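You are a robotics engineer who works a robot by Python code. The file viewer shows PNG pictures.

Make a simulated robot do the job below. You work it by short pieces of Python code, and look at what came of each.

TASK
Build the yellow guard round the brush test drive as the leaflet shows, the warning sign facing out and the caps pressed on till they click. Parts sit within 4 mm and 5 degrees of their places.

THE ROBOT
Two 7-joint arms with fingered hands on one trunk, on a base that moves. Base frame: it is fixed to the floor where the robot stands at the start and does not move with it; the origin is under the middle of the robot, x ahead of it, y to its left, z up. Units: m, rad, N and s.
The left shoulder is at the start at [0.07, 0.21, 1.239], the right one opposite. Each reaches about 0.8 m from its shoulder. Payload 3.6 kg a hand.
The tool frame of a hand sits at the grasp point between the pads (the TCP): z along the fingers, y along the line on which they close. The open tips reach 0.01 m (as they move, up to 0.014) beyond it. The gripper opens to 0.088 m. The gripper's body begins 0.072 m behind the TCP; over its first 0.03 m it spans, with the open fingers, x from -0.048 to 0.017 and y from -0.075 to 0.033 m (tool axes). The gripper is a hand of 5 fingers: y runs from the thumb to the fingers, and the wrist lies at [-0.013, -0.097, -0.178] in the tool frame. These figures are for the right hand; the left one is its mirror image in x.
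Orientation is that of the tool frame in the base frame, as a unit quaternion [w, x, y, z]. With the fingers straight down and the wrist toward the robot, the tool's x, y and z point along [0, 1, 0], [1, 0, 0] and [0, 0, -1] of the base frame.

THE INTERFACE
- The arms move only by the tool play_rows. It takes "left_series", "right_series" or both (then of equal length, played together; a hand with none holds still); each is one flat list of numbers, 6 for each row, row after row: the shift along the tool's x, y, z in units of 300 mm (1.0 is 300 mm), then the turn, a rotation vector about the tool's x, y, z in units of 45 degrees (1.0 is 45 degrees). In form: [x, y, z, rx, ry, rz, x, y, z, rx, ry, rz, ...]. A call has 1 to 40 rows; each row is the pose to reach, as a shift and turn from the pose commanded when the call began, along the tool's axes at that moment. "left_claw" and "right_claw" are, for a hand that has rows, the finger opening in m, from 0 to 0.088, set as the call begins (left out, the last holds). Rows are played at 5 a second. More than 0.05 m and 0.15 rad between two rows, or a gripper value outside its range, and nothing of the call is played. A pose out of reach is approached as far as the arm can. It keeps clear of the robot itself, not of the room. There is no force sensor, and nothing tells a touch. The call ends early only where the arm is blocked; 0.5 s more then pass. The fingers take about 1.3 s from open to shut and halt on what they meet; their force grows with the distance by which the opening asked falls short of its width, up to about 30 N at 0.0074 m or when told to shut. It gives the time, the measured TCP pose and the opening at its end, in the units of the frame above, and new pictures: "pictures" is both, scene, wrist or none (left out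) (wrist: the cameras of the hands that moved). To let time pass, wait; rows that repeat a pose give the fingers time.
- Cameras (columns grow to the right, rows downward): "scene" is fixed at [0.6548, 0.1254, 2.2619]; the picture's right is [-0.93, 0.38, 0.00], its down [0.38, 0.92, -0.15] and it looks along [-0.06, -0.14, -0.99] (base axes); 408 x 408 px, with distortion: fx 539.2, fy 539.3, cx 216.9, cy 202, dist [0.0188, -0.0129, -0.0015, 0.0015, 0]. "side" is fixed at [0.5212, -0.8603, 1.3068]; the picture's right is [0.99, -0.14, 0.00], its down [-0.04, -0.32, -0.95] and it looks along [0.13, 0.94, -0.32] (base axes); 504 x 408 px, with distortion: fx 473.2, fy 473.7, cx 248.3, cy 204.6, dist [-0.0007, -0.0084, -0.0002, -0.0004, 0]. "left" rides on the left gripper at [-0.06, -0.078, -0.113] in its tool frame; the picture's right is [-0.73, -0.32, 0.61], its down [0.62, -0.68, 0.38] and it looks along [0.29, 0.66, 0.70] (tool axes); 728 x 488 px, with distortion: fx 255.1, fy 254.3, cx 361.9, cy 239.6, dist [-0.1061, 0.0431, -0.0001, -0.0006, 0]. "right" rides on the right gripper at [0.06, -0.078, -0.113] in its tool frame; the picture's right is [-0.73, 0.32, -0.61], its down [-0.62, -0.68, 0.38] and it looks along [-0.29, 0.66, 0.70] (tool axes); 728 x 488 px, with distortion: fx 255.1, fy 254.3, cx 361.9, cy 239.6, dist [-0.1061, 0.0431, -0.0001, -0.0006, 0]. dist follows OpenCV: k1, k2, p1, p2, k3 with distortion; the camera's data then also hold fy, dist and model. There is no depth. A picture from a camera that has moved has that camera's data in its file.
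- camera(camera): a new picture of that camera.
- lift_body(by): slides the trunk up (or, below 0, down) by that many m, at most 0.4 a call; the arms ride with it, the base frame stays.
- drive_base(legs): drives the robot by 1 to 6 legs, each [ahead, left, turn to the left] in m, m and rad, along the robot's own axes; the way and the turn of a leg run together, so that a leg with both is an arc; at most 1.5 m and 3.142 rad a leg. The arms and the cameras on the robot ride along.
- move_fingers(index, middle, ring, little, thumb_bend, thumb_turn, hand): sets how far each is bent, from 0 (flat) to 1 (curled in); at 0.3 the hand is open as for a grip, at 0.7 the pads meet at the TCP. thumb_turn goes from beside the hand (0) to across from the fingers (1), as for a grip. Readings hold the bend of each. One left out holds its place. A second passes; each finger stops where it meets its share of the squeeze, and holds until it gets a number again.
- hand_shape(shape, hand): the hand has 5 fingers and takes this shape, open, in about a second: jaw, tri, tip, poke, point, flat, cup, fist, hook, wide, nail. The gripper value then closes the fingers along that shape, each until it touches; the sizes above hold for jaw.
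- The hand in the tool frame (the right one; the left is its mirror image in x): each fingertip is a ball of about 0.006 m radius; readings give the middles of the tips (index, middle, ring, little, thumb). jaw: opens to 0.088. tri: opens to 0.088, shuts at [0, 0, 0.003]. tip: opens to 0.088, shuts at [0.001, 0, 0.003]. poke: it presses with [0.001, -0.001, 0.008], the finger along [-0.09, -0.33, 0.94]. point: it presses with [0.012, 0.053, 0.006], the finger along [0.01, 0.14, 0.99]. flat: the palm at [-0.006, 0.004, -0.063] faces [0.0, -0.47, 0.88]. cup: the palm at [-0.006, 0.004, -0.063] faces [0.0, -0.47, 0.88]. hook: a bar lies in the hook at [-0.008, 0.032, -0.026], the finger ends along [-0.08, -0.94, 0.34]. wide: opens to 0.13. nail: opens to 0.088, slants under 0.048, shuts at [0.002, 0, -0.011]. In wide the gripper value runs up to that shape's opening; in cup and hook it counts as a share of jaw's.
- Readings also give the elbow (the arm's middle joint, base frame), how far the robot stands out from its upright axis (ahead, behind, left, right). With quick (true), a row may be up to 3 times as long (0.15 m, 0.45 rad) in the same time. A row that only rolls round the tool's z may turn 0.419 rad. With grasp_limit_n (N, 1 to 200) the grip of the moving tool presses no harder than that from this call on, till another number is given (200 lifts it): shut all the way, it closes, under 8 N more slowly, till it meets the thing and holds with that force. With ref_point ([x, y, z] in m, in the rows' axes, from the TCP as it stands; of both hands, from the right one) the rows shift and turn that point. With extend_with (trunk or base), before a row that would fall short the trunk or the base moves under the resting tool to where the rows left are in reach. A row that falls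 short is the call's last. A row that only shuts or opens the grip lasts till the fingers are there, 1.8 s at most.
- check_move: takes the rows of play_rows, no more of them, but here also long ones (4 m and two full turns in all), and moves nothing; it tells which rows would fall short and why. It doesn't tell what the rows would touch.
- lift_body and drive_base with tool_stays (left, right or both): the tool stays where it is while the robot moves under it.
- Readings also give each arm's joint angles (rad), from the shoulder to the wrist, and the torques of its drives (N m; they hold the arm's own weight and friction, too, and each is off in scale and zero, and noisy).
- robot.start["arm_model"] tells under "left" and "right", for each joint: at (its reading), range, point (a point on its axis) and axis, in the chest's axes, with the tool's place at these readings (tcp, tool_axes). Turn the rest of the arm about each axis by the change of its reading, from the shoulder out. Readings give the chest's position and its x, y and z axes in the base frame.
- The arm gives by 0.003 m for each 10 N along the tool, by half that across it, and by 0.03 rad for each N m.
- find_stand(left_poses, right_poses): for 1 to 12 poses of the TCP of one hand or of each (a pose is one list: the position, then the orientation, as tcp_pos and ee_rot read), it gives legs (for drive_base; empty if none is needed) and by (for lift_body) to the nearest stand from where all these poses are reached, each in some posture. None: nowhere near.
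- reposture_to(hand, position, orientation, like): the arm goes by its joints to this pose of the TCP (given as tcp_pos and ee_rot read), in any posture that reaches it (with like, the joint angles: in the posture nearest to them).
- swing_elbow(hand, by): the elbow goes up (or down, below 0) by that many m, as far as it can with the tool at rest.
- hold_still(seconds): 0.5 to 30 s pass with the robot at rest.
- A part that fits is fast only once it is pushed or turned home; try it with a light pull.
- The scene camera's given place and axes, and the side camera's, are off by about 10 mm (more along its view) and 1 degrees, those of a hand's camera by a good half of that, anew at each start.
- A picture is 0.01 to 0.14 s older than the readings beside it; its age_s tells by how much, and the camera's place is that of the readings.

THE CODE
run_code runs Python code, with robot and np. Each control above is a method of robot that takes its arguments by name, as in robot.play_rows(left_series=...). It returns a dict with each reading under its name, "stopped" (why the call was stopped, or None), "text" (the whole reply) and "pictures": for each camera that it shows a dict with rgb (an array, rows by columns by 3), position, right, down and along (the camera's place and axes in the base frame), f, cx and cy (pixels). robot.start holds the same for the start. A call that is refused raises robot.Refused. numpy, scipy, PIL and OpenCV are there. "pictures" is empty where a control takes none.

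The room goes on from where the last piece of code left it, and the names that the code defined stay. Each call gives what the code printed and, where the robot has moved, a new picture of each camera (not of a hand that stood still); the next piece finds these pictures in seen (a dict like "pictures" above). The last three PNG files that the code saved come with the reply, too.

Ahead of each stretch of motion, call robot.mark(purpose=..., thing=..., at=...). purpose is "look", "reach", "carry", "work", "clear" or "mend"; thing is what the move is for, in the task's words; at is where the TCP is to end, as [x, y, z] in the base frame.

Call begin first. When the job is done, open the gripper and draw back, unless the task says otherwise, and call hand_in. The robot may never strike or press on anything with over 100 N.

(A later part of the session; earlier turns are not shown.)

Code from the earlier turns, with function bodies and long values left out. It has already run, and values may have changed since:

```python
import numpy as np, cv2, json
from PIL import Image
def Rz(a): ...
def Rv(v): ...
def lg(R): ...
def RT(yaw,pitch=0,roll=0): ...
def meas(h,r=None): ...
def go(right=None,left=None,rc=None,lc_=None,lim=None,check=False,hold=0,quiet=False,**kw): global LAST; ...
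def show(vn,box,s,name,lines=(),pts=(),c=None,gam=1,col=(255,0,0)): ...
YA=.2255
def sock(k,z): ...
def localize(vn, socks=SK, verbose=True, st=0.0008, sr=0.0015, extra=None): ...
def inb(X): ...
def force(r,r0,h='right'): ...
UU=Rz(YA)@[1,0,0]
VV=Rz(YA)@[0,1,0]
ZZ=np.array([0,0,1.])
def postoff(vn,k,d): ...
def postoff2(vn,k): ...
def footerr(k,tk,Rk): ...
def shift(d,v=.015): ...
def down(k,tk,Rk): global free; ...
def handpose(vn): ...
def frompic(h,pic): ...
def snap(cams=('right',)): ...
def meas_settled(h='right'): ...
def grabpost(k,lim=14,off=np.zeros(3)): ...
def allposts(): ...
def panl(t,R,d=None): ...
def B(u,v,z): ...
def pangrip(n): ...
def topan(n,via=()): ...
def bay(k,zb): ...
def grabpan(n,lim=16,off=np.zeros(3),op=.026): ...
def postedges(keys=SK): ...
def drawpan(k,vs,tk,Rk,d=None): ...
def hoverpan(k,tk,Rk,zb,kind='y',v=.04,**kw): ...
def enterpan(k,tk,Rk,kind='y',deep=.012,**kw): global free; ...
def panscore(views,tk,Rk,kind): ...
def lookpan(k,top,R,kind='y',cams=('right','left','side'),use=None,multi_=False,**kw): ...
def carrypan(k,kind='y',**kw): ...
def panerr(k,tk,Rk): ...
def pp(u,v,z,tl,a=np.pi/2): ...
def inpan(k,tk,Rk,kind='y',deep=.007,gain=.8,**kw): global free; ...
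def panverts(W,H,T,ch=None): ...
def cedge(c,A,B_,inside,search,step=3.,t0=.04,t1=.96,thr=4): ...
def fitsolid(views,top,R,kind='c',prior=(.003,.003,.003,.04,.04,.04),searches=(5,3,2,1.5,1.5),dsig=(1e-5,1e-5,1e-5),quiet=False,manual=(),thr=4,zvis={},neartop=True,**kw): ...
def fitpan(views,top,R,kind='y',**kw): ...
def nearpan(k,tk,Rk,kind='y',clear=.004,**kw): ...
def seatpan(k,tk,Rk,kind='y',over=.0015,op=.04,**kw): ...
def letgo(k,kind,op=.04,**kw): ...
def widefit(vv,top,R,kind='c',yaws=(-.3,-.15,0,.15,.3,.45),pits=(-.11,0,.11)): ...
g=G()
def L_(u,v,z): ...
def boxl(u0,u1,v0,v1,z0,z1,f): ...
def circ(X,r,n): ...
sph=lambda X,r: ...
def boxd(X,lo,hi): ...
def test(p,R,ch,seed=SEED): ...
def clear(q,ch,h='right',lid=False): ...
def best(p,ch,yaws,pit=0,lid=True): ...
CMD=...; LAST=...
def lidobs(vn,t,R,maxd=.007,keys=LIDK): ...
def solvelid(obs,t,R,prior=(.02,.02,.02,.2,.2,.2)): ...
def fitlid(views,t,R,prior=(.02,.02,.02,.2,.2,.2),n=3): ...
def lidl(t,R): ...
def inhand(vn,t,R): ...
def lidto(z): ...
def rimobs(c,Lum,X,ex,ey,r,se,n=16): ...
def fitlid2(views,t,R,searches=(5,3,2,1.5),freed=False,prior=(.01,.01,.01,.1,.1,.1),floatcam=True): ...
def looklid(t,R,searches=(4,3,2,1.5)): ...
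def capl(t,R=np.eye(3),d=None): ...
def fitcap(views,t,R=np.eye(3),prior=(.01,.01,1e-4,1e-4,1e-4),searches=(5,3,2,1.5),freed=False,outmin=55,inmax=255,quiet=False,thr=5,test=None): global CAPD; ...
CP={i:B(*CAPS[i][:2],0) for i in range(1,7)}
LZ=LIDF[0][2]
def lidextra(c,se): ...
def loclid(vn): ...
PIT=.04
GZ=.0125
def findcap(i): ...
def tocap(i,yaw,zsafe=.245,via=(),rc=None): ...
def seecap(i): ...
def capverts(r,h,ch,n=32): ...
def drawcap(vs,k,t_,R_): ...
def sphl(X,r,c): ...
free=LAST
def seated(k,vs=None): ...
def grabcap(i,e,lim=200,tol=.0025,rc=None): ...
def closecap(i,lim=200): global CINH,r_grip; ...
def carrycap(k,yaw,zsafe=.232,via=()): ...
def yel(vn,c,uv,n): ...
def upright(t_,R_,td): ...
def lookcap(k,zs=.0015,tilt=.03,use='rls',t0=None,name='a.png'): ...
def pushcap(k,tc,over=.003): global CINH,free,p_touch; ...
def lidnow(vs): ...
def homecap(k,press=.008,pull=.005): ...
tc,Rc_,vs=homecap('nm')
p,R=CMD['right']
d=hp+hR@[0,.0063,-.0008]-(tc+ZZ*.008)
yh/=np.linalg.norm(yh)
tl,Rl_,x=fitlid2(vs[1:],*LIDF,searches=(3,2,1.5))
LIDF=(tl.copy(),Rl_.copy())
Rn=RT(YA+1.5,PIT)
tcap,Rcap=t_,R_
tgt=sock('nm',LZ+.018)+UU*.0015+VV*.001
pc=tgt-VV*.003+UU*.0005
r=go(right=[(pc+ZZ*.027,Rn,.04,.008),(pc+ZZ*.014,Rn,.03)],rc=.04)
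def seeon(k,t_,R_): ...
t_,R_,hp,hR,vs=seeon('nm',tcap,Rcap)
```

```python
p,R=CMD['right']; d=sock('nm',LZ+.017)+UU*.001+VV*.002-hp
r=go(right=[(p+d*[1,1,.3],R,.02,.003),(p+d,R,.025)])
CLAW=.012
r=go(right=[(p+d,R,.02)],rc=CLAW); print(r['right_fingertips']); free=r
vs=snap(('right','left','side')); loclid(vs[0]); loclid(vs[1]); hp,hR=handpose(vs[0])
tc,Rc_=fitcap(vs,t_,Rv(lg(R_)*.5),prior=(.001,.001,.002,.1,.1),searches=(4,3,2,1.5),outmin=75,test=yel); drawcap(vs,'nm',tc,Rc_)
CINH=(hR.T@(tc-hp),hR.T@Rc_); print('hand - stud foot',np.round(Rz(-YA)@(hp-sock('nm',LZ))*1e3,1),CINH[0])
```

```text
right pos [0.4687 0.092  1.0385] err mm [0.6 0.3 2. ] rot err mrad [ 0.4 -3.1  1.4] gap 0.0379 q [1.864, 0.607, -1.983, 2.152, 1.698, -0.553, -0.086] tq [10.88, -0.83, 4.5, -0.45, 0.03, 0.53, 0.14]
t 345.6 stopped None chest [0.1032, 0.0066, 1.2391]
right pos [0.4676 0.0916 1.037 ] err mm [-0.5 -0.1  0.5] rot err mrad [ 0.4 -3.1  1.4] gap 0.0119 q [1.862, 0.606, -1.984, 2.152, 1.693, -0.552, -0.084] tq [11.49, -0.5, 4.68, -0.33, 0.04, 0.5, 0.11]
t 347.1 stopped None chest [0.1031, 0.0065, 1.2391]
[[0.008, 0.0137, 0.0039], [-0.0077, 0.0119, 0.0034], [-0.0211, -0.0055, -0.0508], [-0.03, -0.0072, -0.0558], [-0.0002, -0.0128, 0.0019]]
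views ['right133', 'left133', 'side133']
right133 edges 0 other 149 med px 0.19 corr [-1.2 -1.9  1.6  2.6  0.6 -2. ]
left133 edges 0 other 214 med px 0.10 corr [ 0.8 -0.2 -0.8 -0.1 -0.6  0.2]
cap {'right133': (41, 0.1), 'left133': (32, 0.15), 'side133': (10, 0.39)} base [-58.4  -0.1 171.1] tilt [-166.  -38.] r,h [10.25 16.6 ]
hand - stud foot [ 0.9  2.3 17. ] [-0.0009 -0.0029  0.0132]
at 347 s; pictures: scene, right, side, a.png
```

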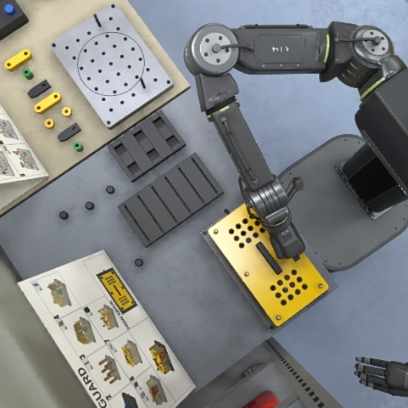

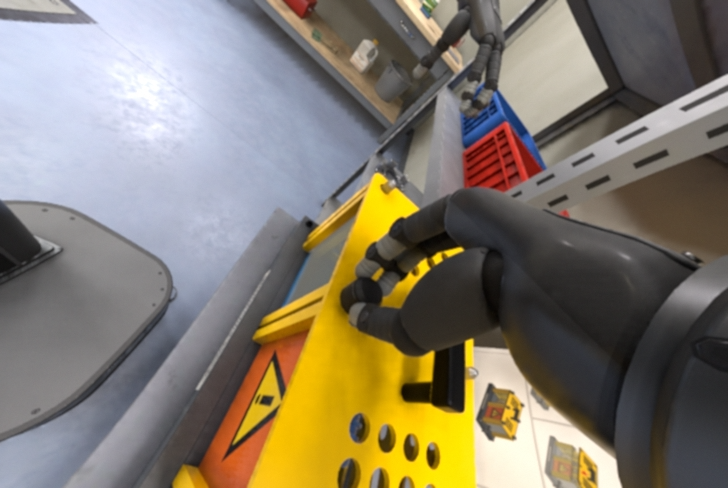

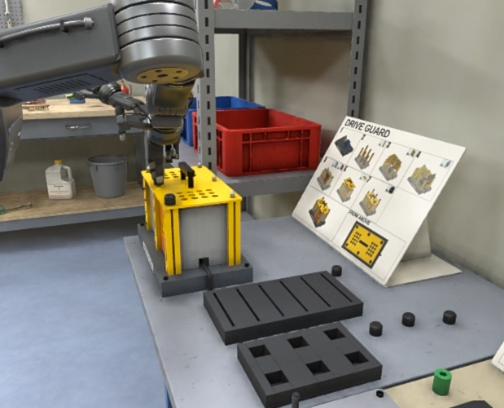

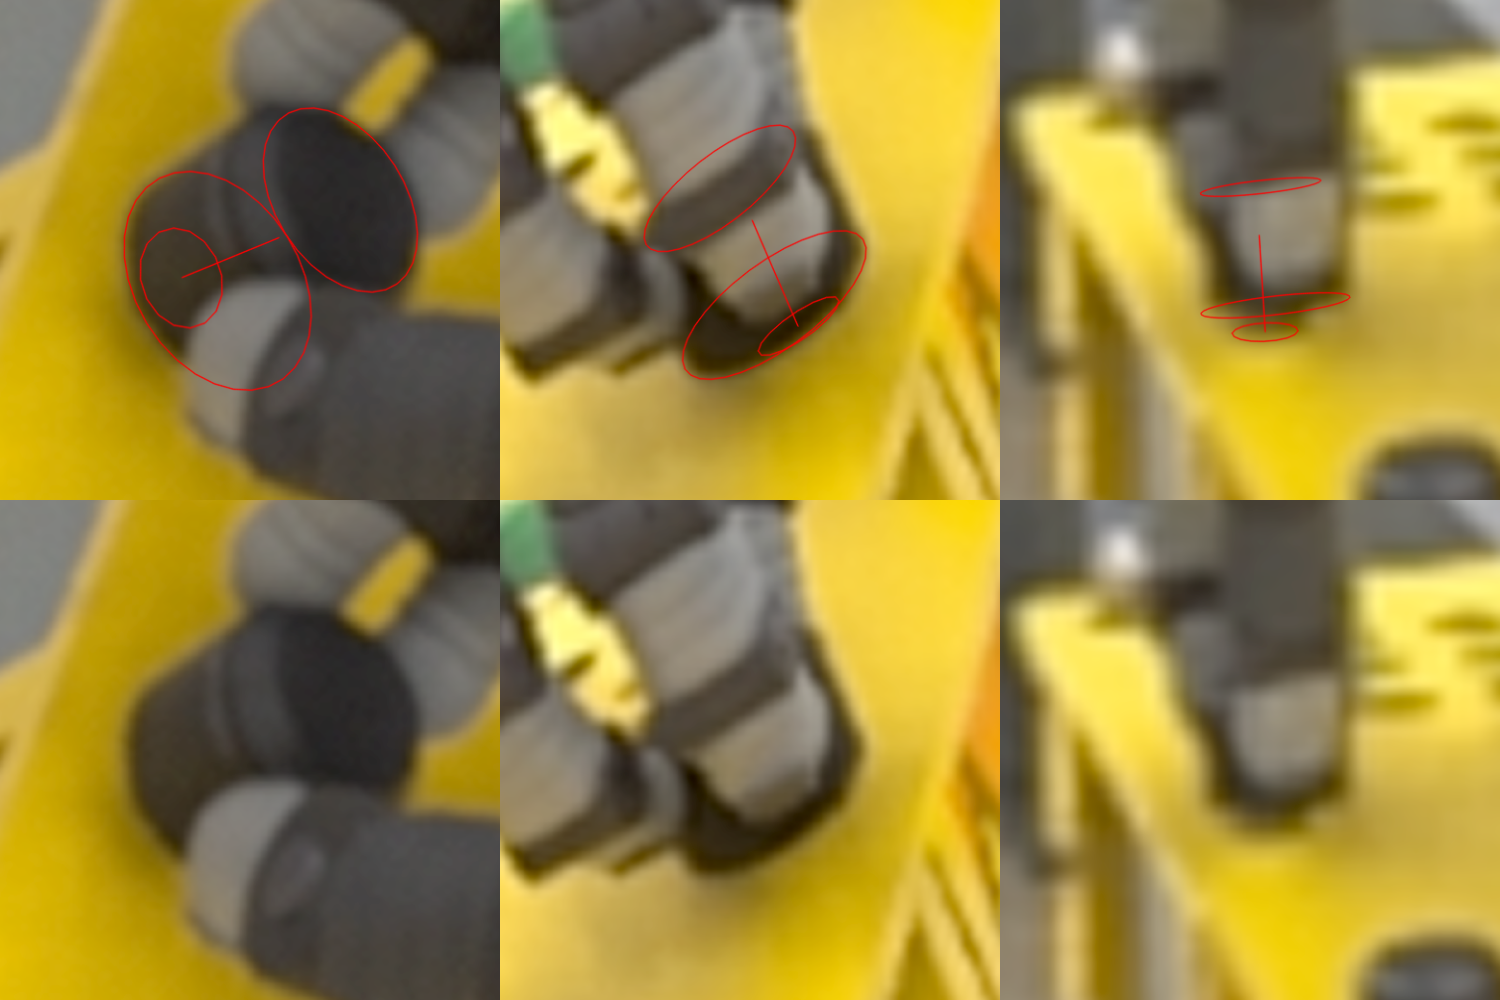

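```python
p,R=CMD['right']; p_touch=p-VV*.0012-UU*.0005-ZZ*.0038
robot.mark(purpose='work',thing='cap',at=p_touch.tolist())
r=go(right=[(p_touch+ZZ*.002,R,.01,.001),(p_touch-ZZ*.008,R,.012)]); print(r['right_fingertips'],'force',force(r,free))
CINH=(CINH[0]-[0,0,.001],hR.T); tc,Rc_,vs=lookcap('nm',zs=.002,tilt=.08); lidnow(vs)
```

```text
right pos [0.467  0.0897 1.0302] err mm [-0.9 -0.7  5.5] rot err mrad [ 2.5 -4.9 -0.7] gap 0.015 q [1.847, 0.607, -1.997, 2.15, 1.667, -0.541, -0.079] tq [7.38, -0.8, 1.32, 0.2, -0.22, -0.52, 0.05]
t 348.6 stopped None chest [0.1019, 0.0064, 1.2381]
[[0.007, 0.0122, 0.0033], [-0.0088, 0.011, 0.0022], [-0.021, -0.0027, -0.055], [-0.0317, -0.0051, -0.059], [-0.0002, -0.0128, 0.0019]] force [ -0.    0.7 -11.1]
views ['right134', 'left134', 'side134']
right134 edges 0 other 140 med px 0.26 corr [-0.9 -1.1  2.   2.9 -0.5 -0.5]
left134 edges 0 other 207 med px 0.08 corr [ 0.4 -0.3 -0.6 -0.4 -0.6 -0.5]
cap {'right134': (36, 0.17), 'left134': (25, 0.08), 'side134': (9, 0.51)} base [-58.8   0.1 168.1] tilt [-42. -29.] r,h [10.25 16.6 ]
cap base - stud foot mm [1.2 0.1 0.8] axis [-0.03  0.04  1.  ] in hand [-0.2 -1.4  9.2] hand height over lid 10.0
lid {'left134': (234, 0.09), 'side134': (110, 0.21)} cam [-0. -0.  0. -0. -0.  0.] dims [  5.75   6.55  75.   135.  ]
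 centre [  0.1   0.4 167. ] tilt (U,V,z) mrad [ 1.6 -1.5  8.2] holes-studs mm {'nr': (1.1, -0.0, 3.4), 'nl': (-0.9, -0.1, 3.8), 'fr': (1.1, 1.0, 3.6), 'fl': (-0.9, 0.9, 3.9)}
at 349 s; pictures: scene, right, side, a.png
```

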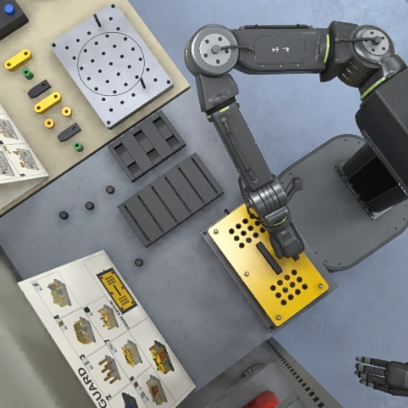

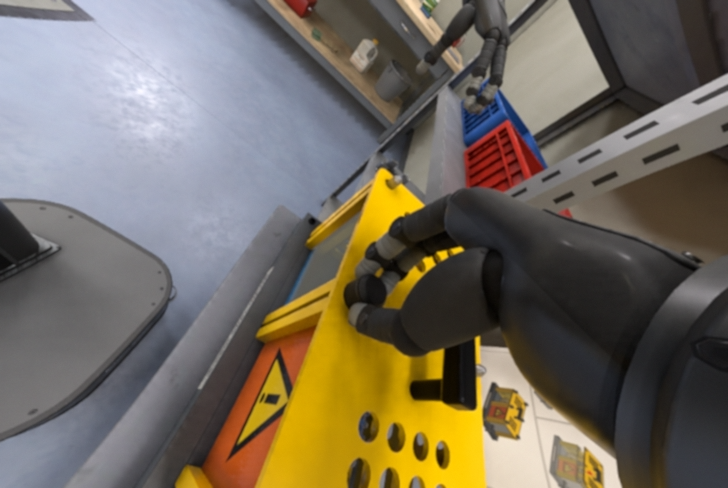

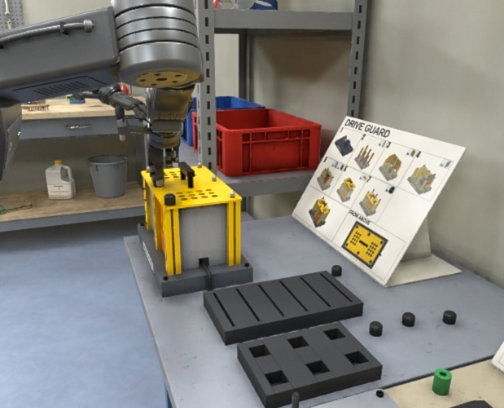

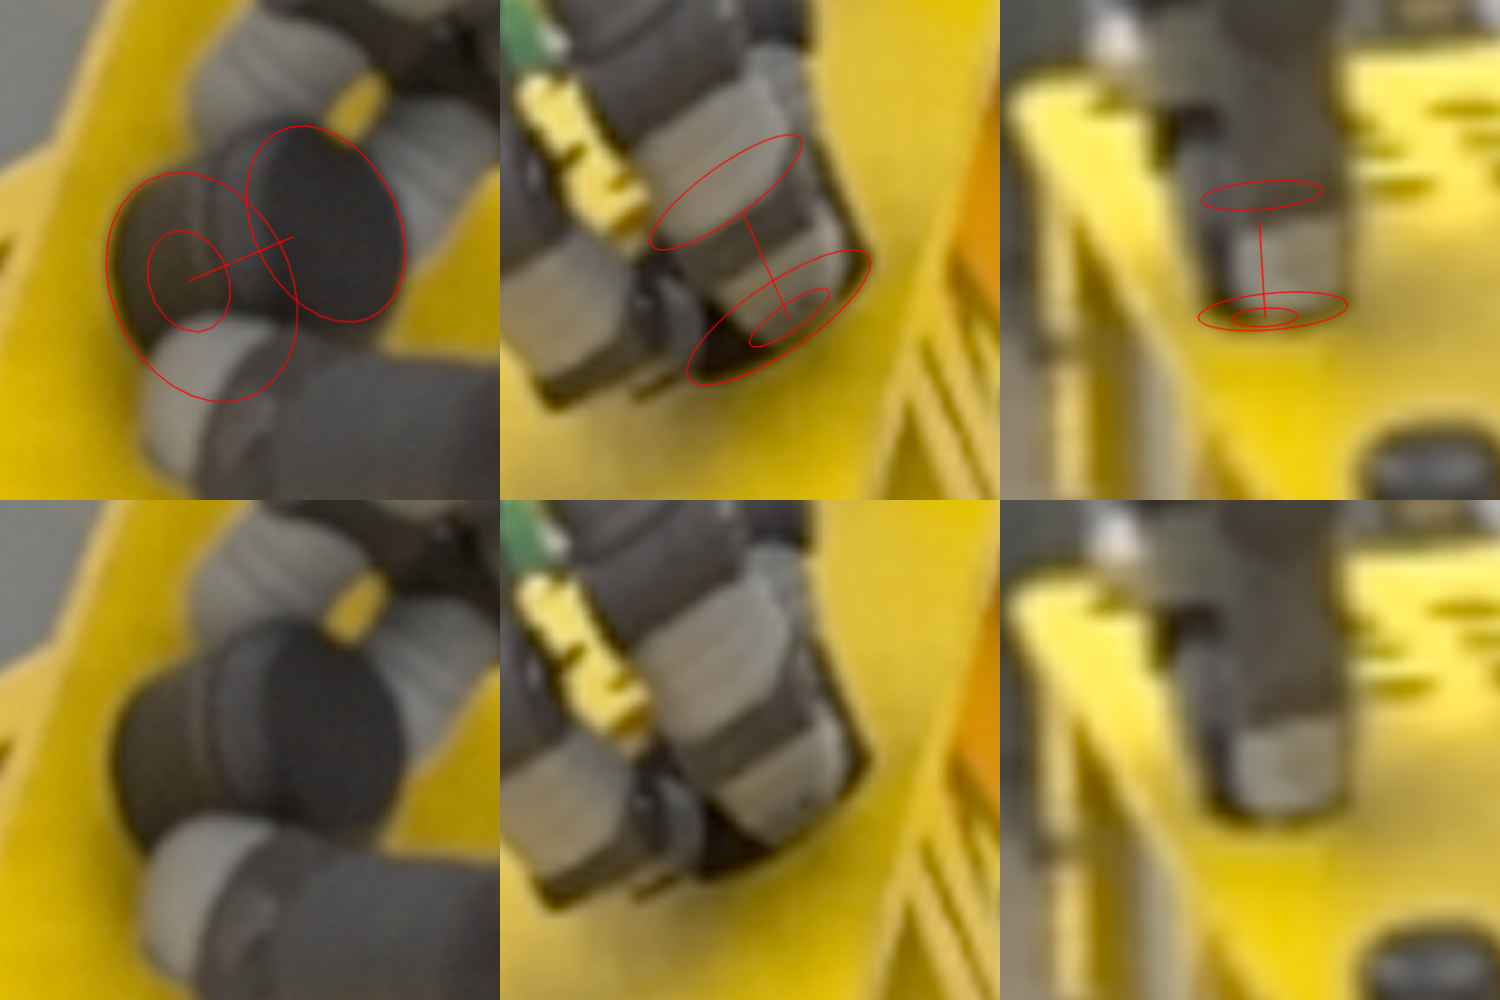

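```python
def pulltest(k,up=.004):
    global p_rest
    p,R=CMD['right']; p_rest=np.r_[p[:2],meas('right')[0][2]]
    r=go(right=[(p_rest+ZZ*up,R,.016)]); print(r['right_fingertips'],'force',force(r,free))
    out=lookcap(k,zs=.002); lidnow(out[2]); return out
hp,hR=handpose(vs[0]); CINH=(hR.T@(tc-hp),hR.T@Rc_)
tc,Rc_,vs=pulltest('nm')
```

```text
right pos [0.4691 0.0894 1.0357] err mm [ 1.2 -1.   1.5] rot err mrad [ 0.5 -5.1  1.3] gap 0.0133 q [1.854, 0.614, -1.984, 2.155, 1.682, -0.555, -0.084] tq [13.17, -0.07, 6.12, -0.3, 0.2, 0.92, 0.15]
t 350.9 stopped None chest [0.1032, 0.0071, 1.2395]
[[0.0068, 0.0125, 0.003], [-0.0075, 0.011, 0.0033], [-0.021, -0.0027, -0.055], [-0.0317, -0.0051, -0.059], [0.0, -0.0134, 0.002]] force [-0.5 -0.8  5.2]
views ['right135', 'left135', 'side135']
right135 edges 0 other 88 med px 0.37 corr [-2.4 -3.   0.4  1.9  0.7 -2.7]
left135 edges 0 other 205 med px 0.13 corr [ 1.1  1.5 -1.2  2.6 -2.   2.5]
cap {'right135': (40, 0.12), 'left135': (26, 0.06), 'side135': (14, 0.56)} base [-59.   -1.4 168.4] tilt [-49.  -7.] r,h [10.25 16.6 ]
cap base - stud foot mm [ 1.  -1.4  1.1] axis [-0.01  0.05  1.  ] in hand [-1.  -0.7 13.6] hand height over lid 14.7
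lid {'left135': (231, 0.11), 'side135': (110, 0.25)} cam [ 0. -0. -0.  0.  0.  0.] dims [  5.75   6.55  75.   135.  ]
 centre [  1.2  -0.  167.8] tilt (U,V,z) mrad [ 2.8  8.3 13.6] holes-studs mm {'nr': (2.8, -0.8, 4.6), 'nl': (-0.5, -0.9, 5.3), 'fr': (2.8, 0.8, 3.6), 'fl': (-0.5, 0.7, 4.3)}
at 351 s; pictures: scene, right, side, a.png
```

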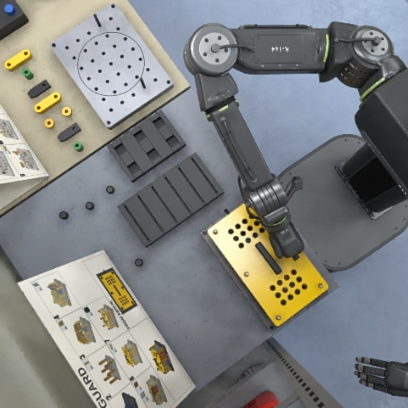

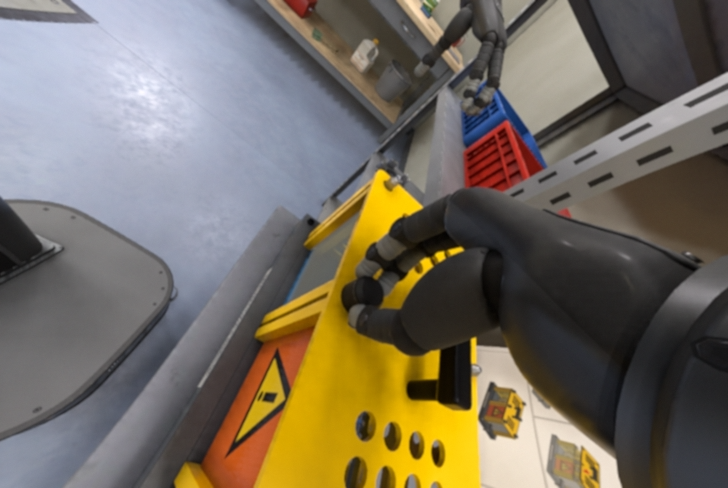

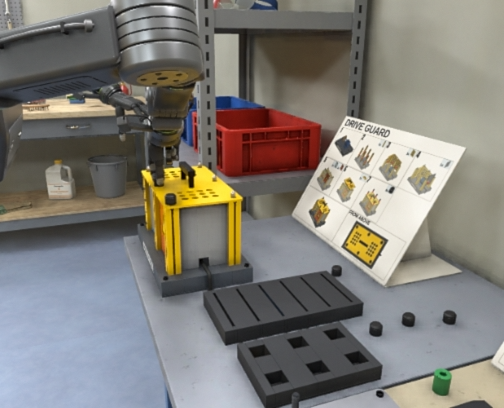

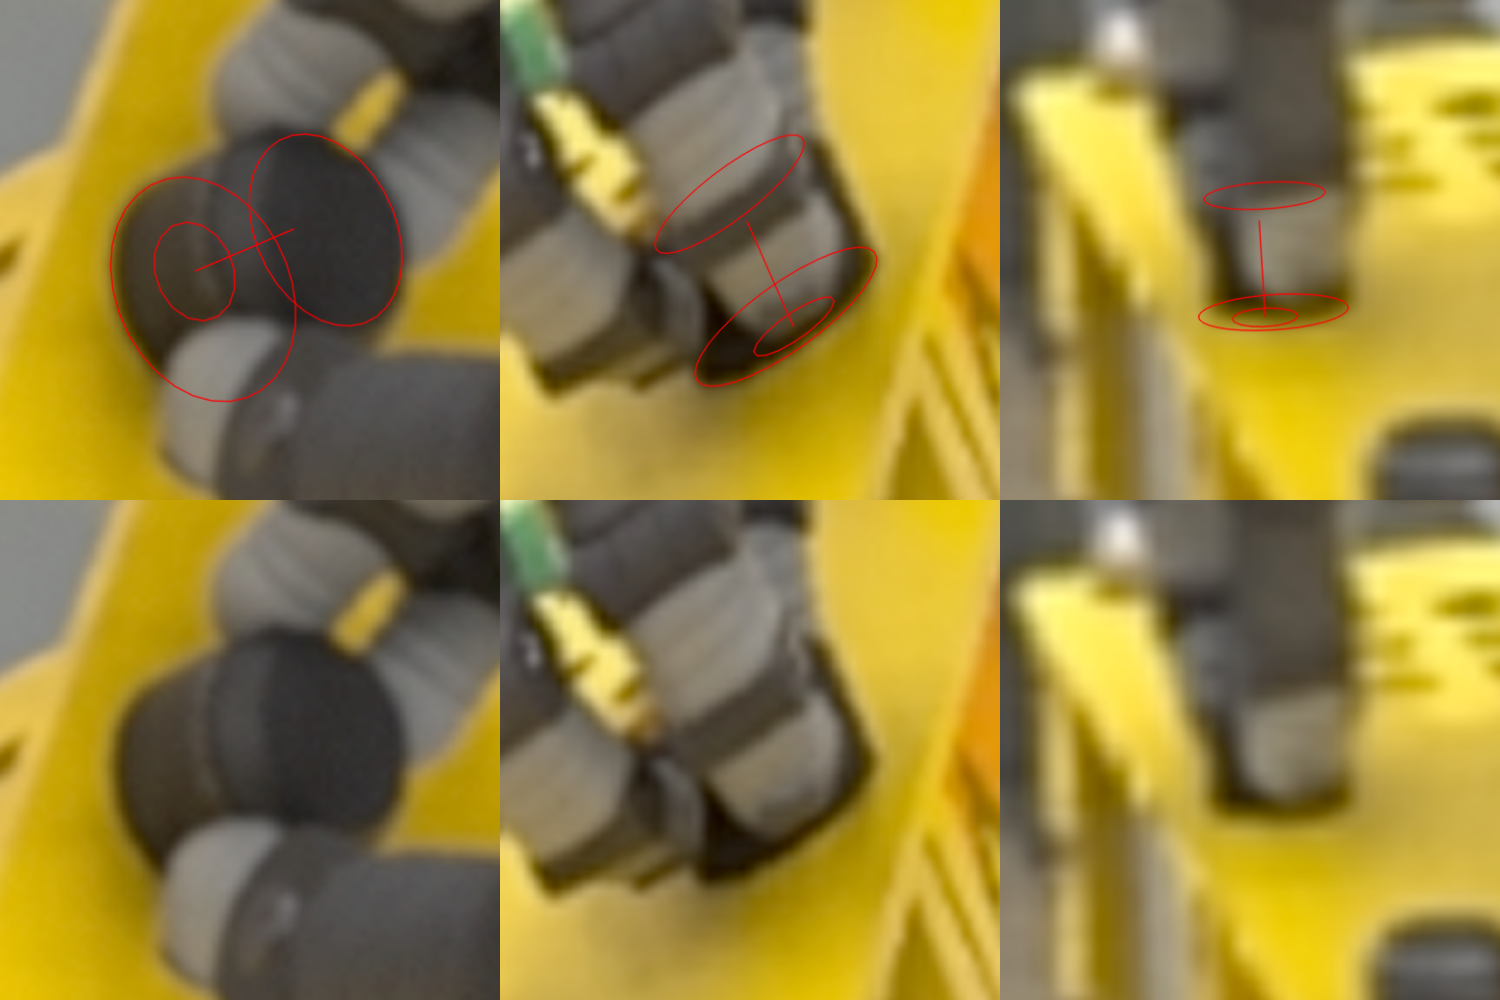

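```python
def seated(k):
    global LIDF
    vs=snap(('right','left','side','scene')); localize(vs[1],socks=[],extra=postedges()); tl,Rl_,x=fitlid2(vs[1:],*LIDF,searches=(3,2,1.5)); LIDF=(tl,Rl_); loclid(vs[0])
    t_,R_=fitcap(vs[:3],sock(k,LZ),prior=(.002,.002,.002,.03,.03),searches=(3,2,1.5),outmin=75,test=yel); print('cap base - stud foot mm',np.round(Rz(-YA)@(t_-sock(k,LZ))*1e3,1)); drawcap(vs[:3],k,t_,R_); return vs
def releasecap(k,dz=.0005):
    R=CMD['right'][1]; r=go(right=[(p_rest+ZZ*dz,R,.015)]); print('force',force(r,free))
    robot.mark(purpose='clear',thing='cap',at=(p_rest+ZZ*.05).tolist())
    r=go(right=[(p_rest+ZZ*dz,R,.015)],rc=.036); return seated(k)
vs=releasecap('nm')
```

```text
right pos [0.4669 0.091  1.0327] err mm [-1.   0.6  2. ] rot err mrad [ 2.5 -4.9  1.3] gap 0.0142 q [1.848, 0.611, -1.988, 2.155, 1.672, -0.55, -0.077] tq [11.92, -0.11, 5.17, -0.03, 0.12, 0.65, 0.13]
t 351.9 stopped None chest [0.1029, 0.0069, 1.2396]
force [-0.6 -0.4  2. ]
right pos [0.4663 0.0891 1.0322] err mm [-1.6 -1.3  1.5] rot err mrad [ 2.5 -4.9  1.3] gap 0.0362 q [1.861, 0.604, -2.005, 2.154, 1.677, -0.534, -0.079] tq [11.69, -0.67, 4.78, -0.39, 0.14, 0.4, 0.1]
t 354.6 stopped None chest [0.1025, 0.0064, 1.2393]
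views ['right136', 'left136', 'side136', 'scene136']
left136 edges 0 other 44 med px 0.17 corr [ 0.   0.1 -0.1  0.5  0.3  0.6]
lid {'left136': (230, 0.12), 'side136': (106, 0.23), 'scene136': (460, 0.18)} cam [ 0. -0.  0. -0. -0.  0.] dims [  5.75   6.55  75.   135.  ]
 centre [ -0.    0.4 167. ] tilt (U,V,z) mrad [ 2.5 -3.   8.1] holes-studs mm {'nr': (0.9, -0.0, 3.3), 'nl': (-1.1, -0.1, 3.9), 'fr': (1.0, 1.0, 3.6), 'fl': (-1.0, 0.9, 4.2)}
right136 edges 0 other 126 med px 0.31 corr [-2.2 -1.8  2.2  2.9  1.5  0.4]
cap {'right136': (86, 0.15), 'left136': (15, 0.09), 'side136': (9, 0.26)} base [-59.5   0.1 167.9] tilt [ 3. -8.] r,h [10.25 16.6 ]
cap base - stud foot mm [0.5 0.1 0.6]
at 355 s; pictures: scene, right, side, a.png
```

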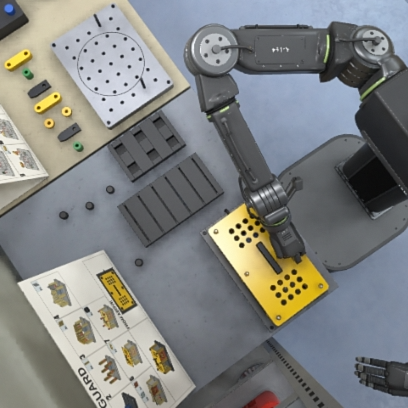

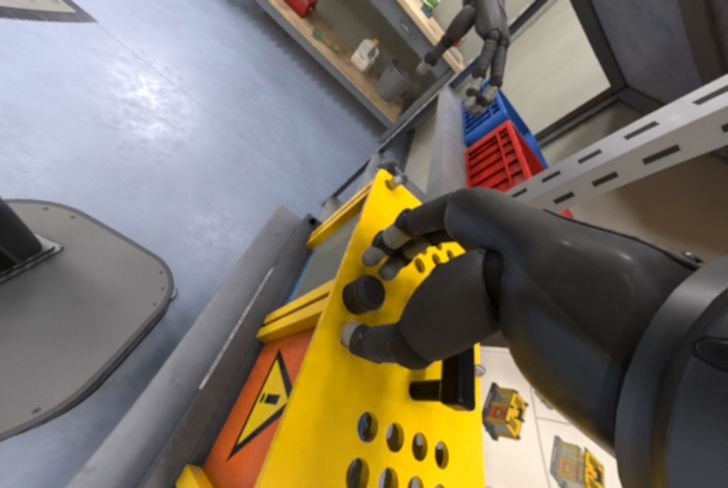

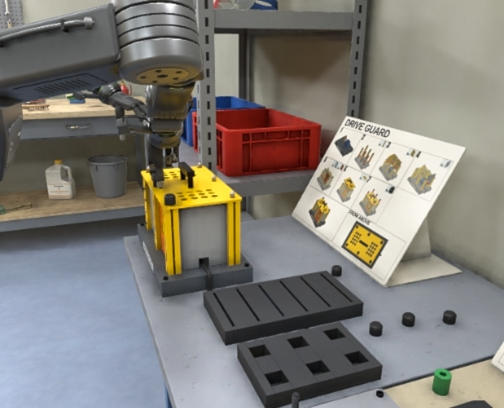

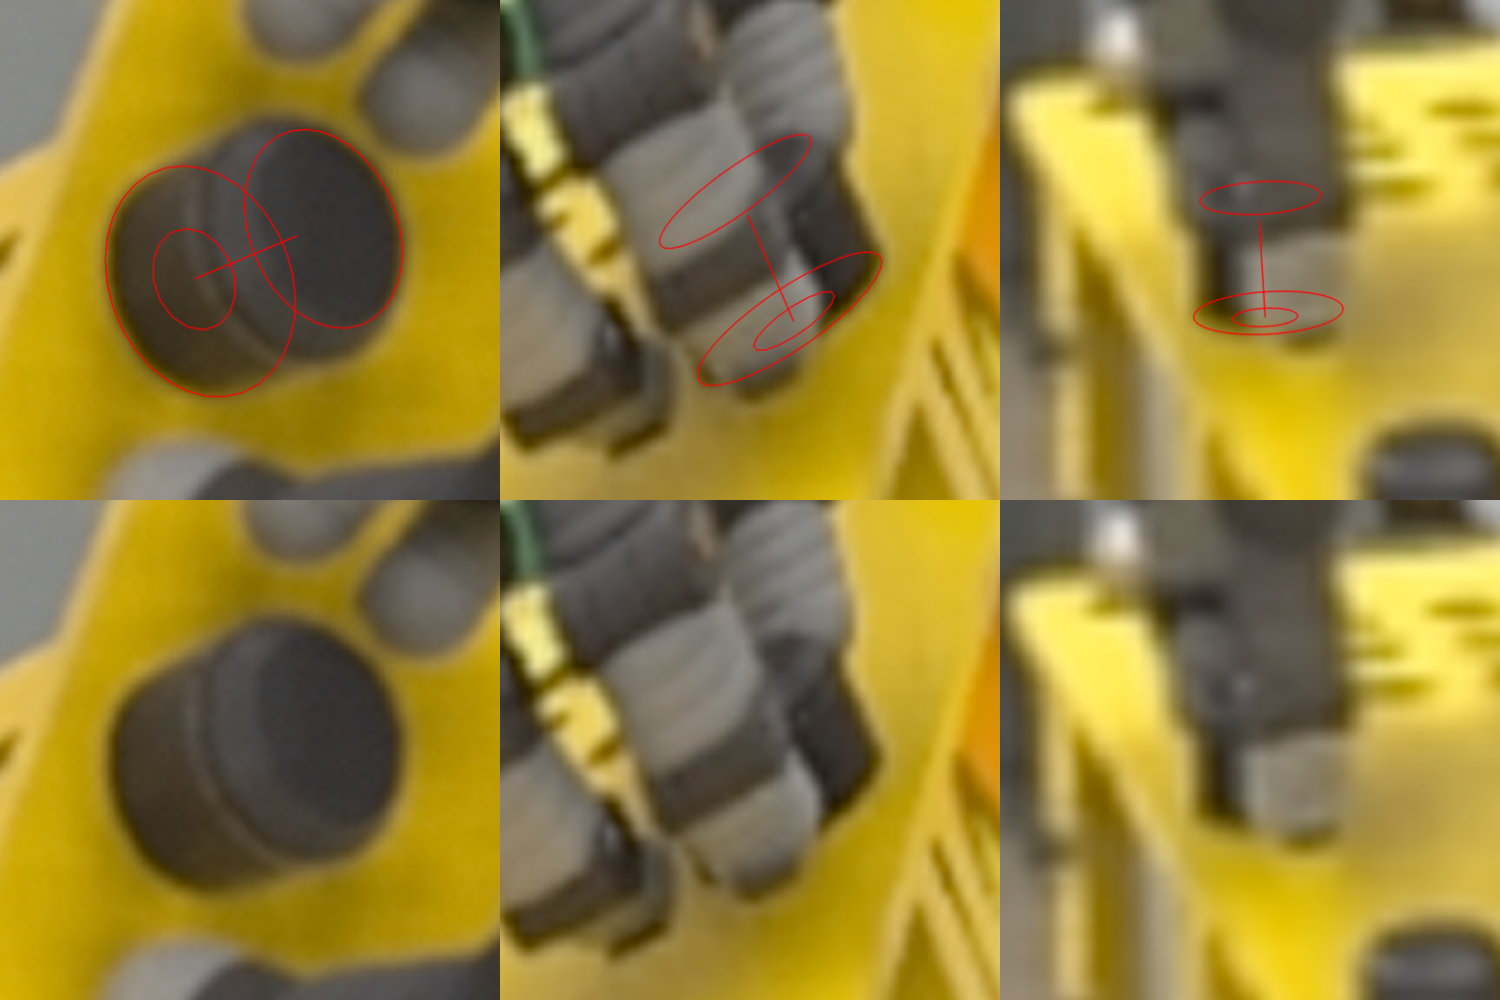

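```python
CLAW=.010
def closecap(i,lim=200):
    global CINH,r_grip
    p,R=CMD['right']; r=go(right=[(p,R,.02)],rc=CLAW); print(r['right_fingertips']); r_grip=r
    vs=snap(('right','side')); hp,hR=handpose(vs[0]); t_,_=fitcap(vs[:1],hp+hR@[0,-.001,.012],prior=(.003,.003,1e-4,1e-4,1e-4),searches=(4,2,1.5),outmin=55); CINH=(hR.T@(t_-hp),hR.T); print('cap base in hand',np.round(CINH[0]*1e3,1))
    a=show(vs[0],(320,240,420,340),8,None,lines=capl(t_),gam=.6); b=show(vs[0],(320,240,420,340),8,None,gam=.6); Image.fromarray(np.hstack([a,b])).save('c.png')
CP[3]=findcap(3)
e=tocap(3,.2,zsafe=.25)
```

```text
views ['scene137', 'side137']
cap {'scene137': (18, 0.11), 'side137': (25, 0.13)} base [ 261.6 -184.2   -0. ] tilt [-0.  0.] r,h [10.25 16.6 ]
24 rows every row is in reach
right fingertips at the last pose, as now bent (base frame): [[0.837, -0.002, 0.862], [0.843, -0.016, 0.863], [0.82, -0.041, 0.912], [0.822, -0.049, 0.917], [0.795, -0.029, 0.862]]
right pos [ 0.817  -0.0197  0.9015] err mm [-1.3 -1.8  2.4] rot err mrad [-2.2  3.3  3.7] gap 0.0362 q [1.524, 0.394, -2.152, 0.998, 1.421, -0.429, 0.663] tq [15.52, -0.51, 3.52, -1.46, -0.12, 0.45, 0.13]
t 359.5 stopped None chest [0.1035, 0.0066, 1.2414]
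views ['right138', 'side138']
cap {'right138': (73, 0.13)} base [ 261.6 -186.2   -0. ] tilt [ 0. -0.] r,h [10.25 16.6 ]
to grip pose mm (U,V,z) [  2.5  -1.9 -35.9] elbow [ -80.  -317.4  362.4] (62, 13)
at 360 s; pictures: scene, right, side, a.png
```

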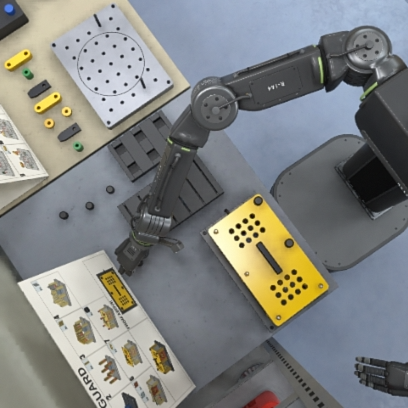

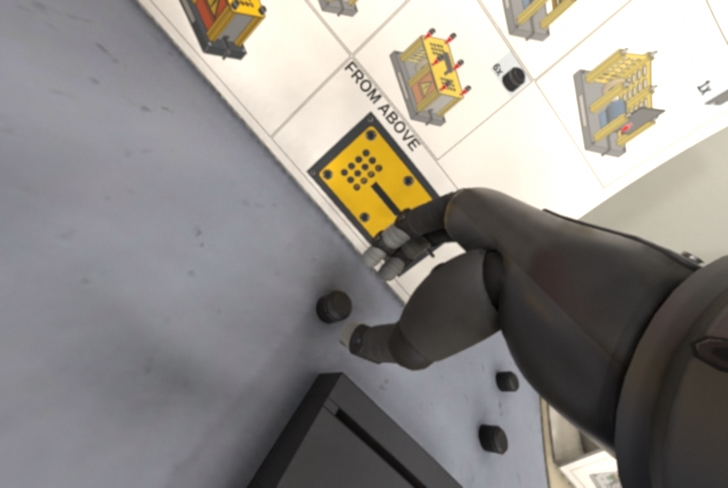

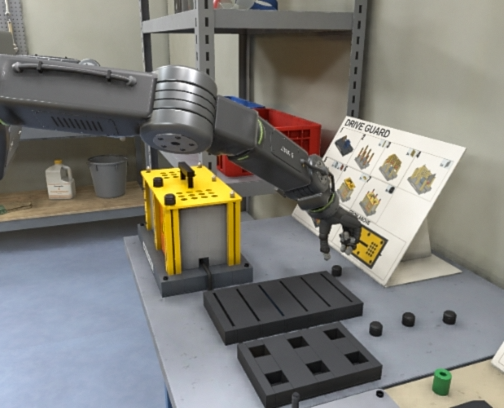

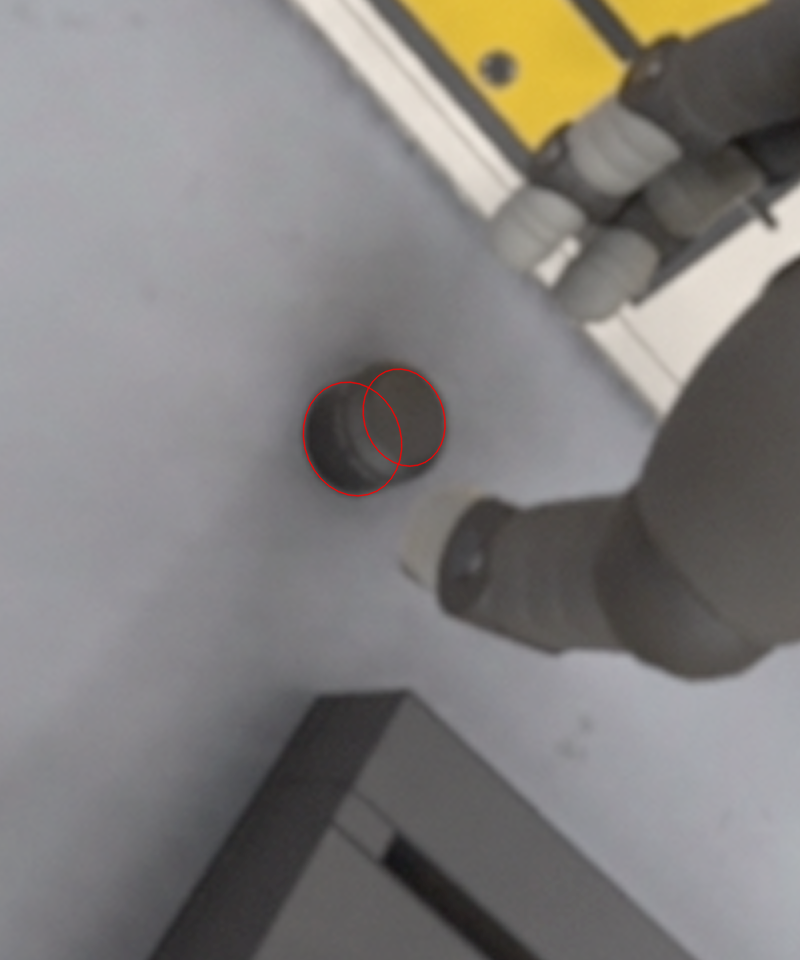

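```python
e=grabcap(3,e)
```

```text
right pos [ 0.8216 -0.0208  0.867 ] err mm [ 0.7 -1.7  2.9] rot err mrad [-2.2  3.3  3.7] gap 0.0362 q [1.422, 0.347, -2.114, 0.864, 1.468, -0.393, 0.562] tq [15.52, 0.29, 3.21, -1.14, -0.07, 0.46, 0.12]
t 361.2 stopped None chest [0.1036, 0.0067, 1.2414]
views ['right139', 'side139']
cap {'right139': (50, 0.22)} base [ 261.6 -187.3    0. ] tilt [ 0. -0.] r,h [10.25 16.6 ]
to grip pose mm (U,V,z) [-1.  -0.  -2.3] elbow [ -81.4 -304.3  328.3] (69, 13)
right pos [ 0.8214 -0.0209  0.8668] err mm [ 0.5 -1.8  2.7] rot err mrad [-2.2  3.3  3.7] gap 0.0147 q [1.422, 0.347, -2.114, 0.864, 1.466, -0.391, 0.564] tq [15.98, -0.05, 3.35, -1.34, -0.04, 0.41, 0.11]
t 362.6 stopped None chest [0.1035, 0.0066, 1.2414]
[[0.0065, 0.0165, 0.0043], [-0.0083, 0.0077, 0.0009], [-0.021, -0.0062, -0.0517], [-0.0295, -0.0054, -0.0573], [0.0006, -0.0106, 0.0014]]
views ['right140', 'side140']
cap {'right140': (30, 0.26)} base [ 265.  -184.6    2.6] tilt [-0.  0.] r,h [10.25 16.6 ]
cap base in hand [ 2.2  2.6 12.1]
at 363 s; pictures: scene, right, side, a.png, c.png
```

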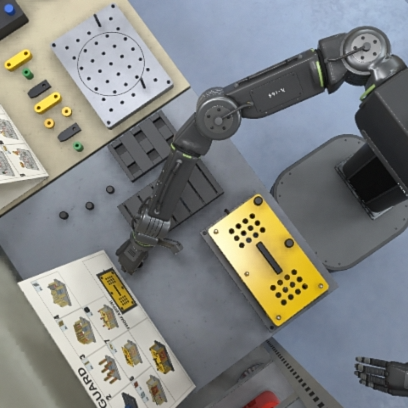

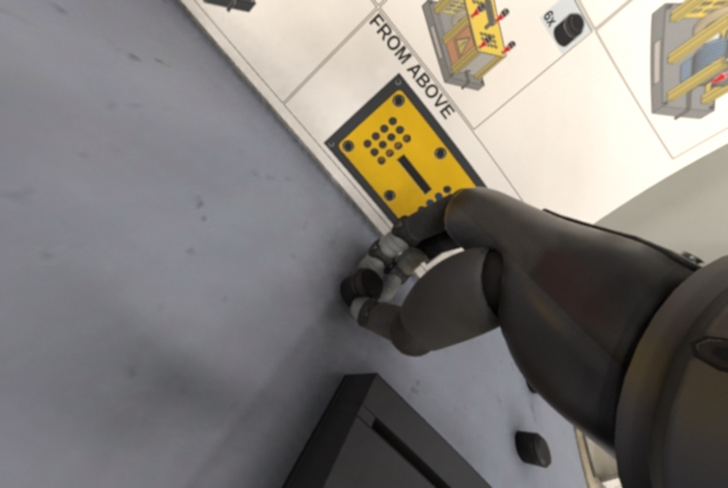

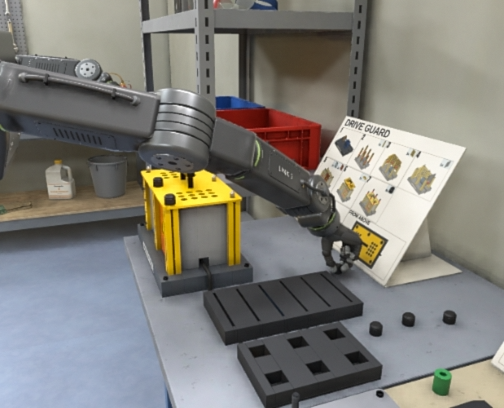

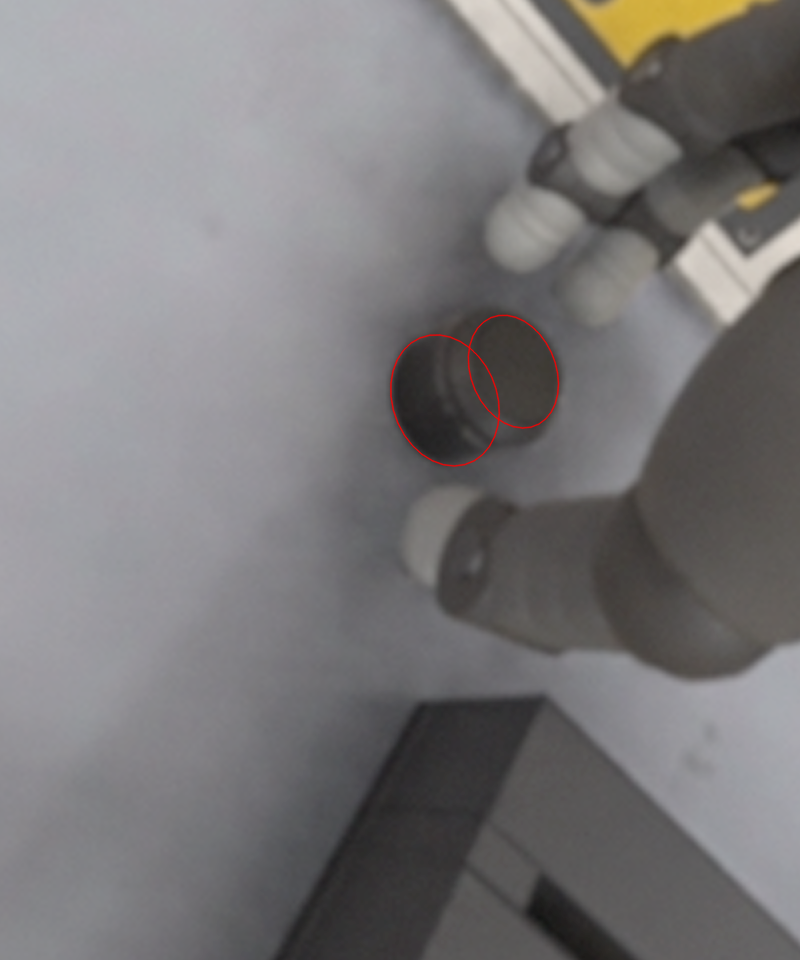

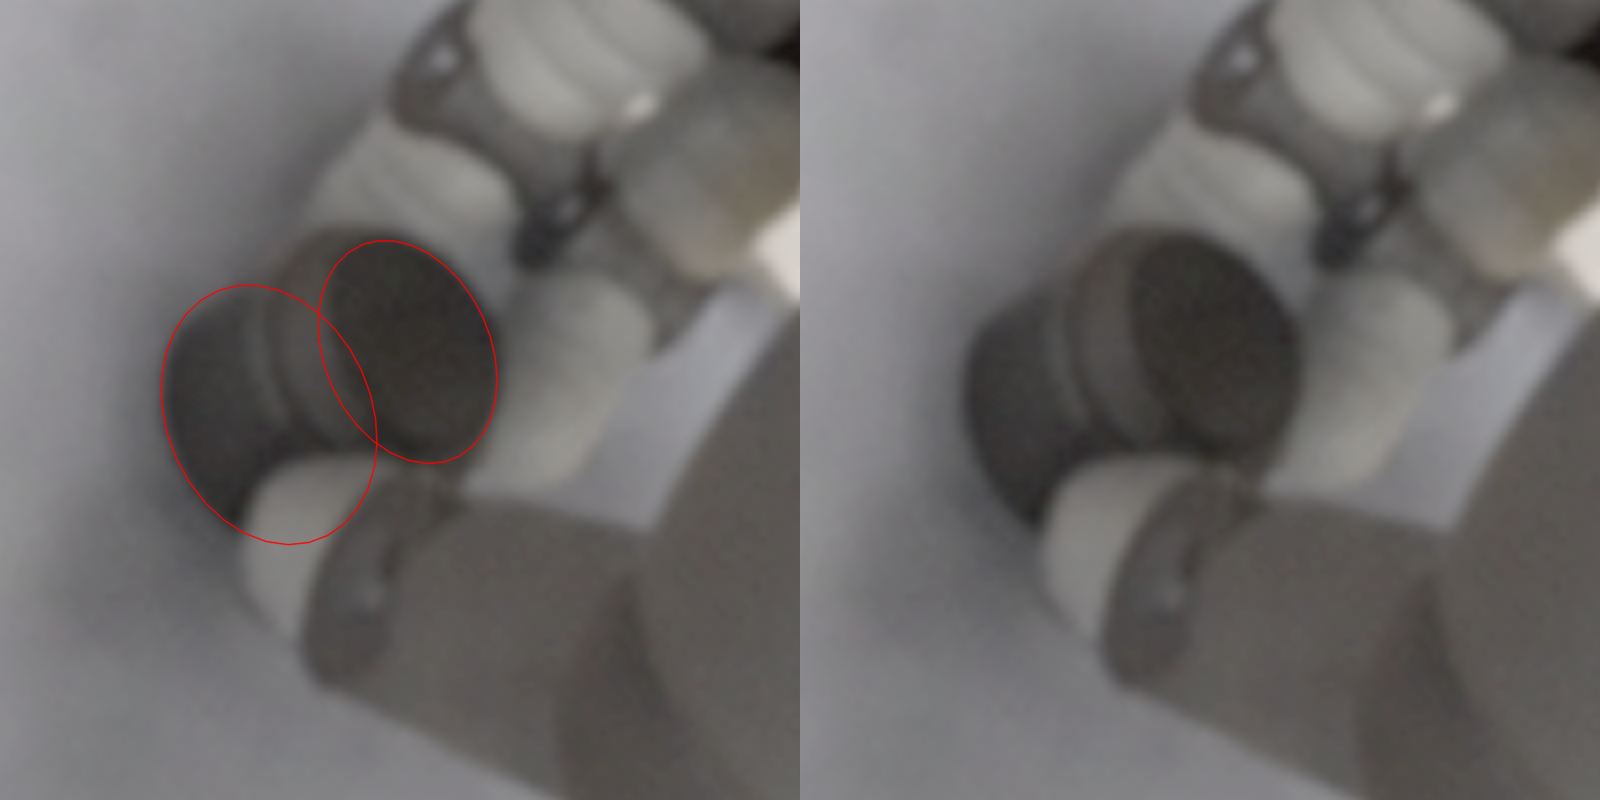

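```python
import inspect
vs=snap(('right','side')); hp,hR=handpose(vs[0]); 
t_,_=fitcap(vs[:1],hp+hR@CINH[0],prior=(.003,.003,1e-4,1e-4,1e-4),searches=(4,2,1.5),outmin=55)
print(np.round(hR.T@(t_-hp)*1e3,1), inb(hp), inb(t_), g['tz'], GZ, PIT, CLAW)
a=show(vs[0],(300,220,440,360),6,None,lines=capl(t_),gam=.6); b=show(vs[0],(300,220,440,360),6,None,gam=.6); Image.fromarray(np.hstack([a,b])).save('c3a.png')
print(LAST['right_fingertips'],LAST['right_bend'])
print(np.round(Rz(-YA)@hR,2))
Image.fromarray(vs[1][1]['rgb'] if isinstance(vs[1][1],dict) else vs[1][1]).save('c3b.png') if False else None
print(type(vs[1]),[type(x) for x in vs[1]])
```

```text
views ['right141', 'side141']
cap {'right141': (29, 0.29)} base [ 265.2 -184.6    2.6] tilt [-0.  0.] r,h [10.25 16.6 ]
[ 2.2  2.8 12.1] [ 262.4 -187.4   14.6] [ 265.2 -184.6    2.6] 0.8516453503925957 0.0125 0.04 0.01
[[0.0065, 0.0165, 0.0043], [-0.0083, 0.0077, 0.0009], [-0.021, -0.0062, -0.0517], [-0.0295, -0.0054, -0.0573], [0.0006, -0.0106, 0.0014]] [0.61, 0.7, 0.99, 1.0, 0.63, 1.0]
[[-0.2   0.98  0.04]
 [ 0.98  0.2   0.01]
 [-0.    0.04 -1.  ]]
<class 'str'> [<class 'str'>, <class 'str'>, <class 'str'>, <class 'str'>, <class 'str'>, <class 'str'>, <class 'str'>]
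at 363 s; pictures: c3a.png
```

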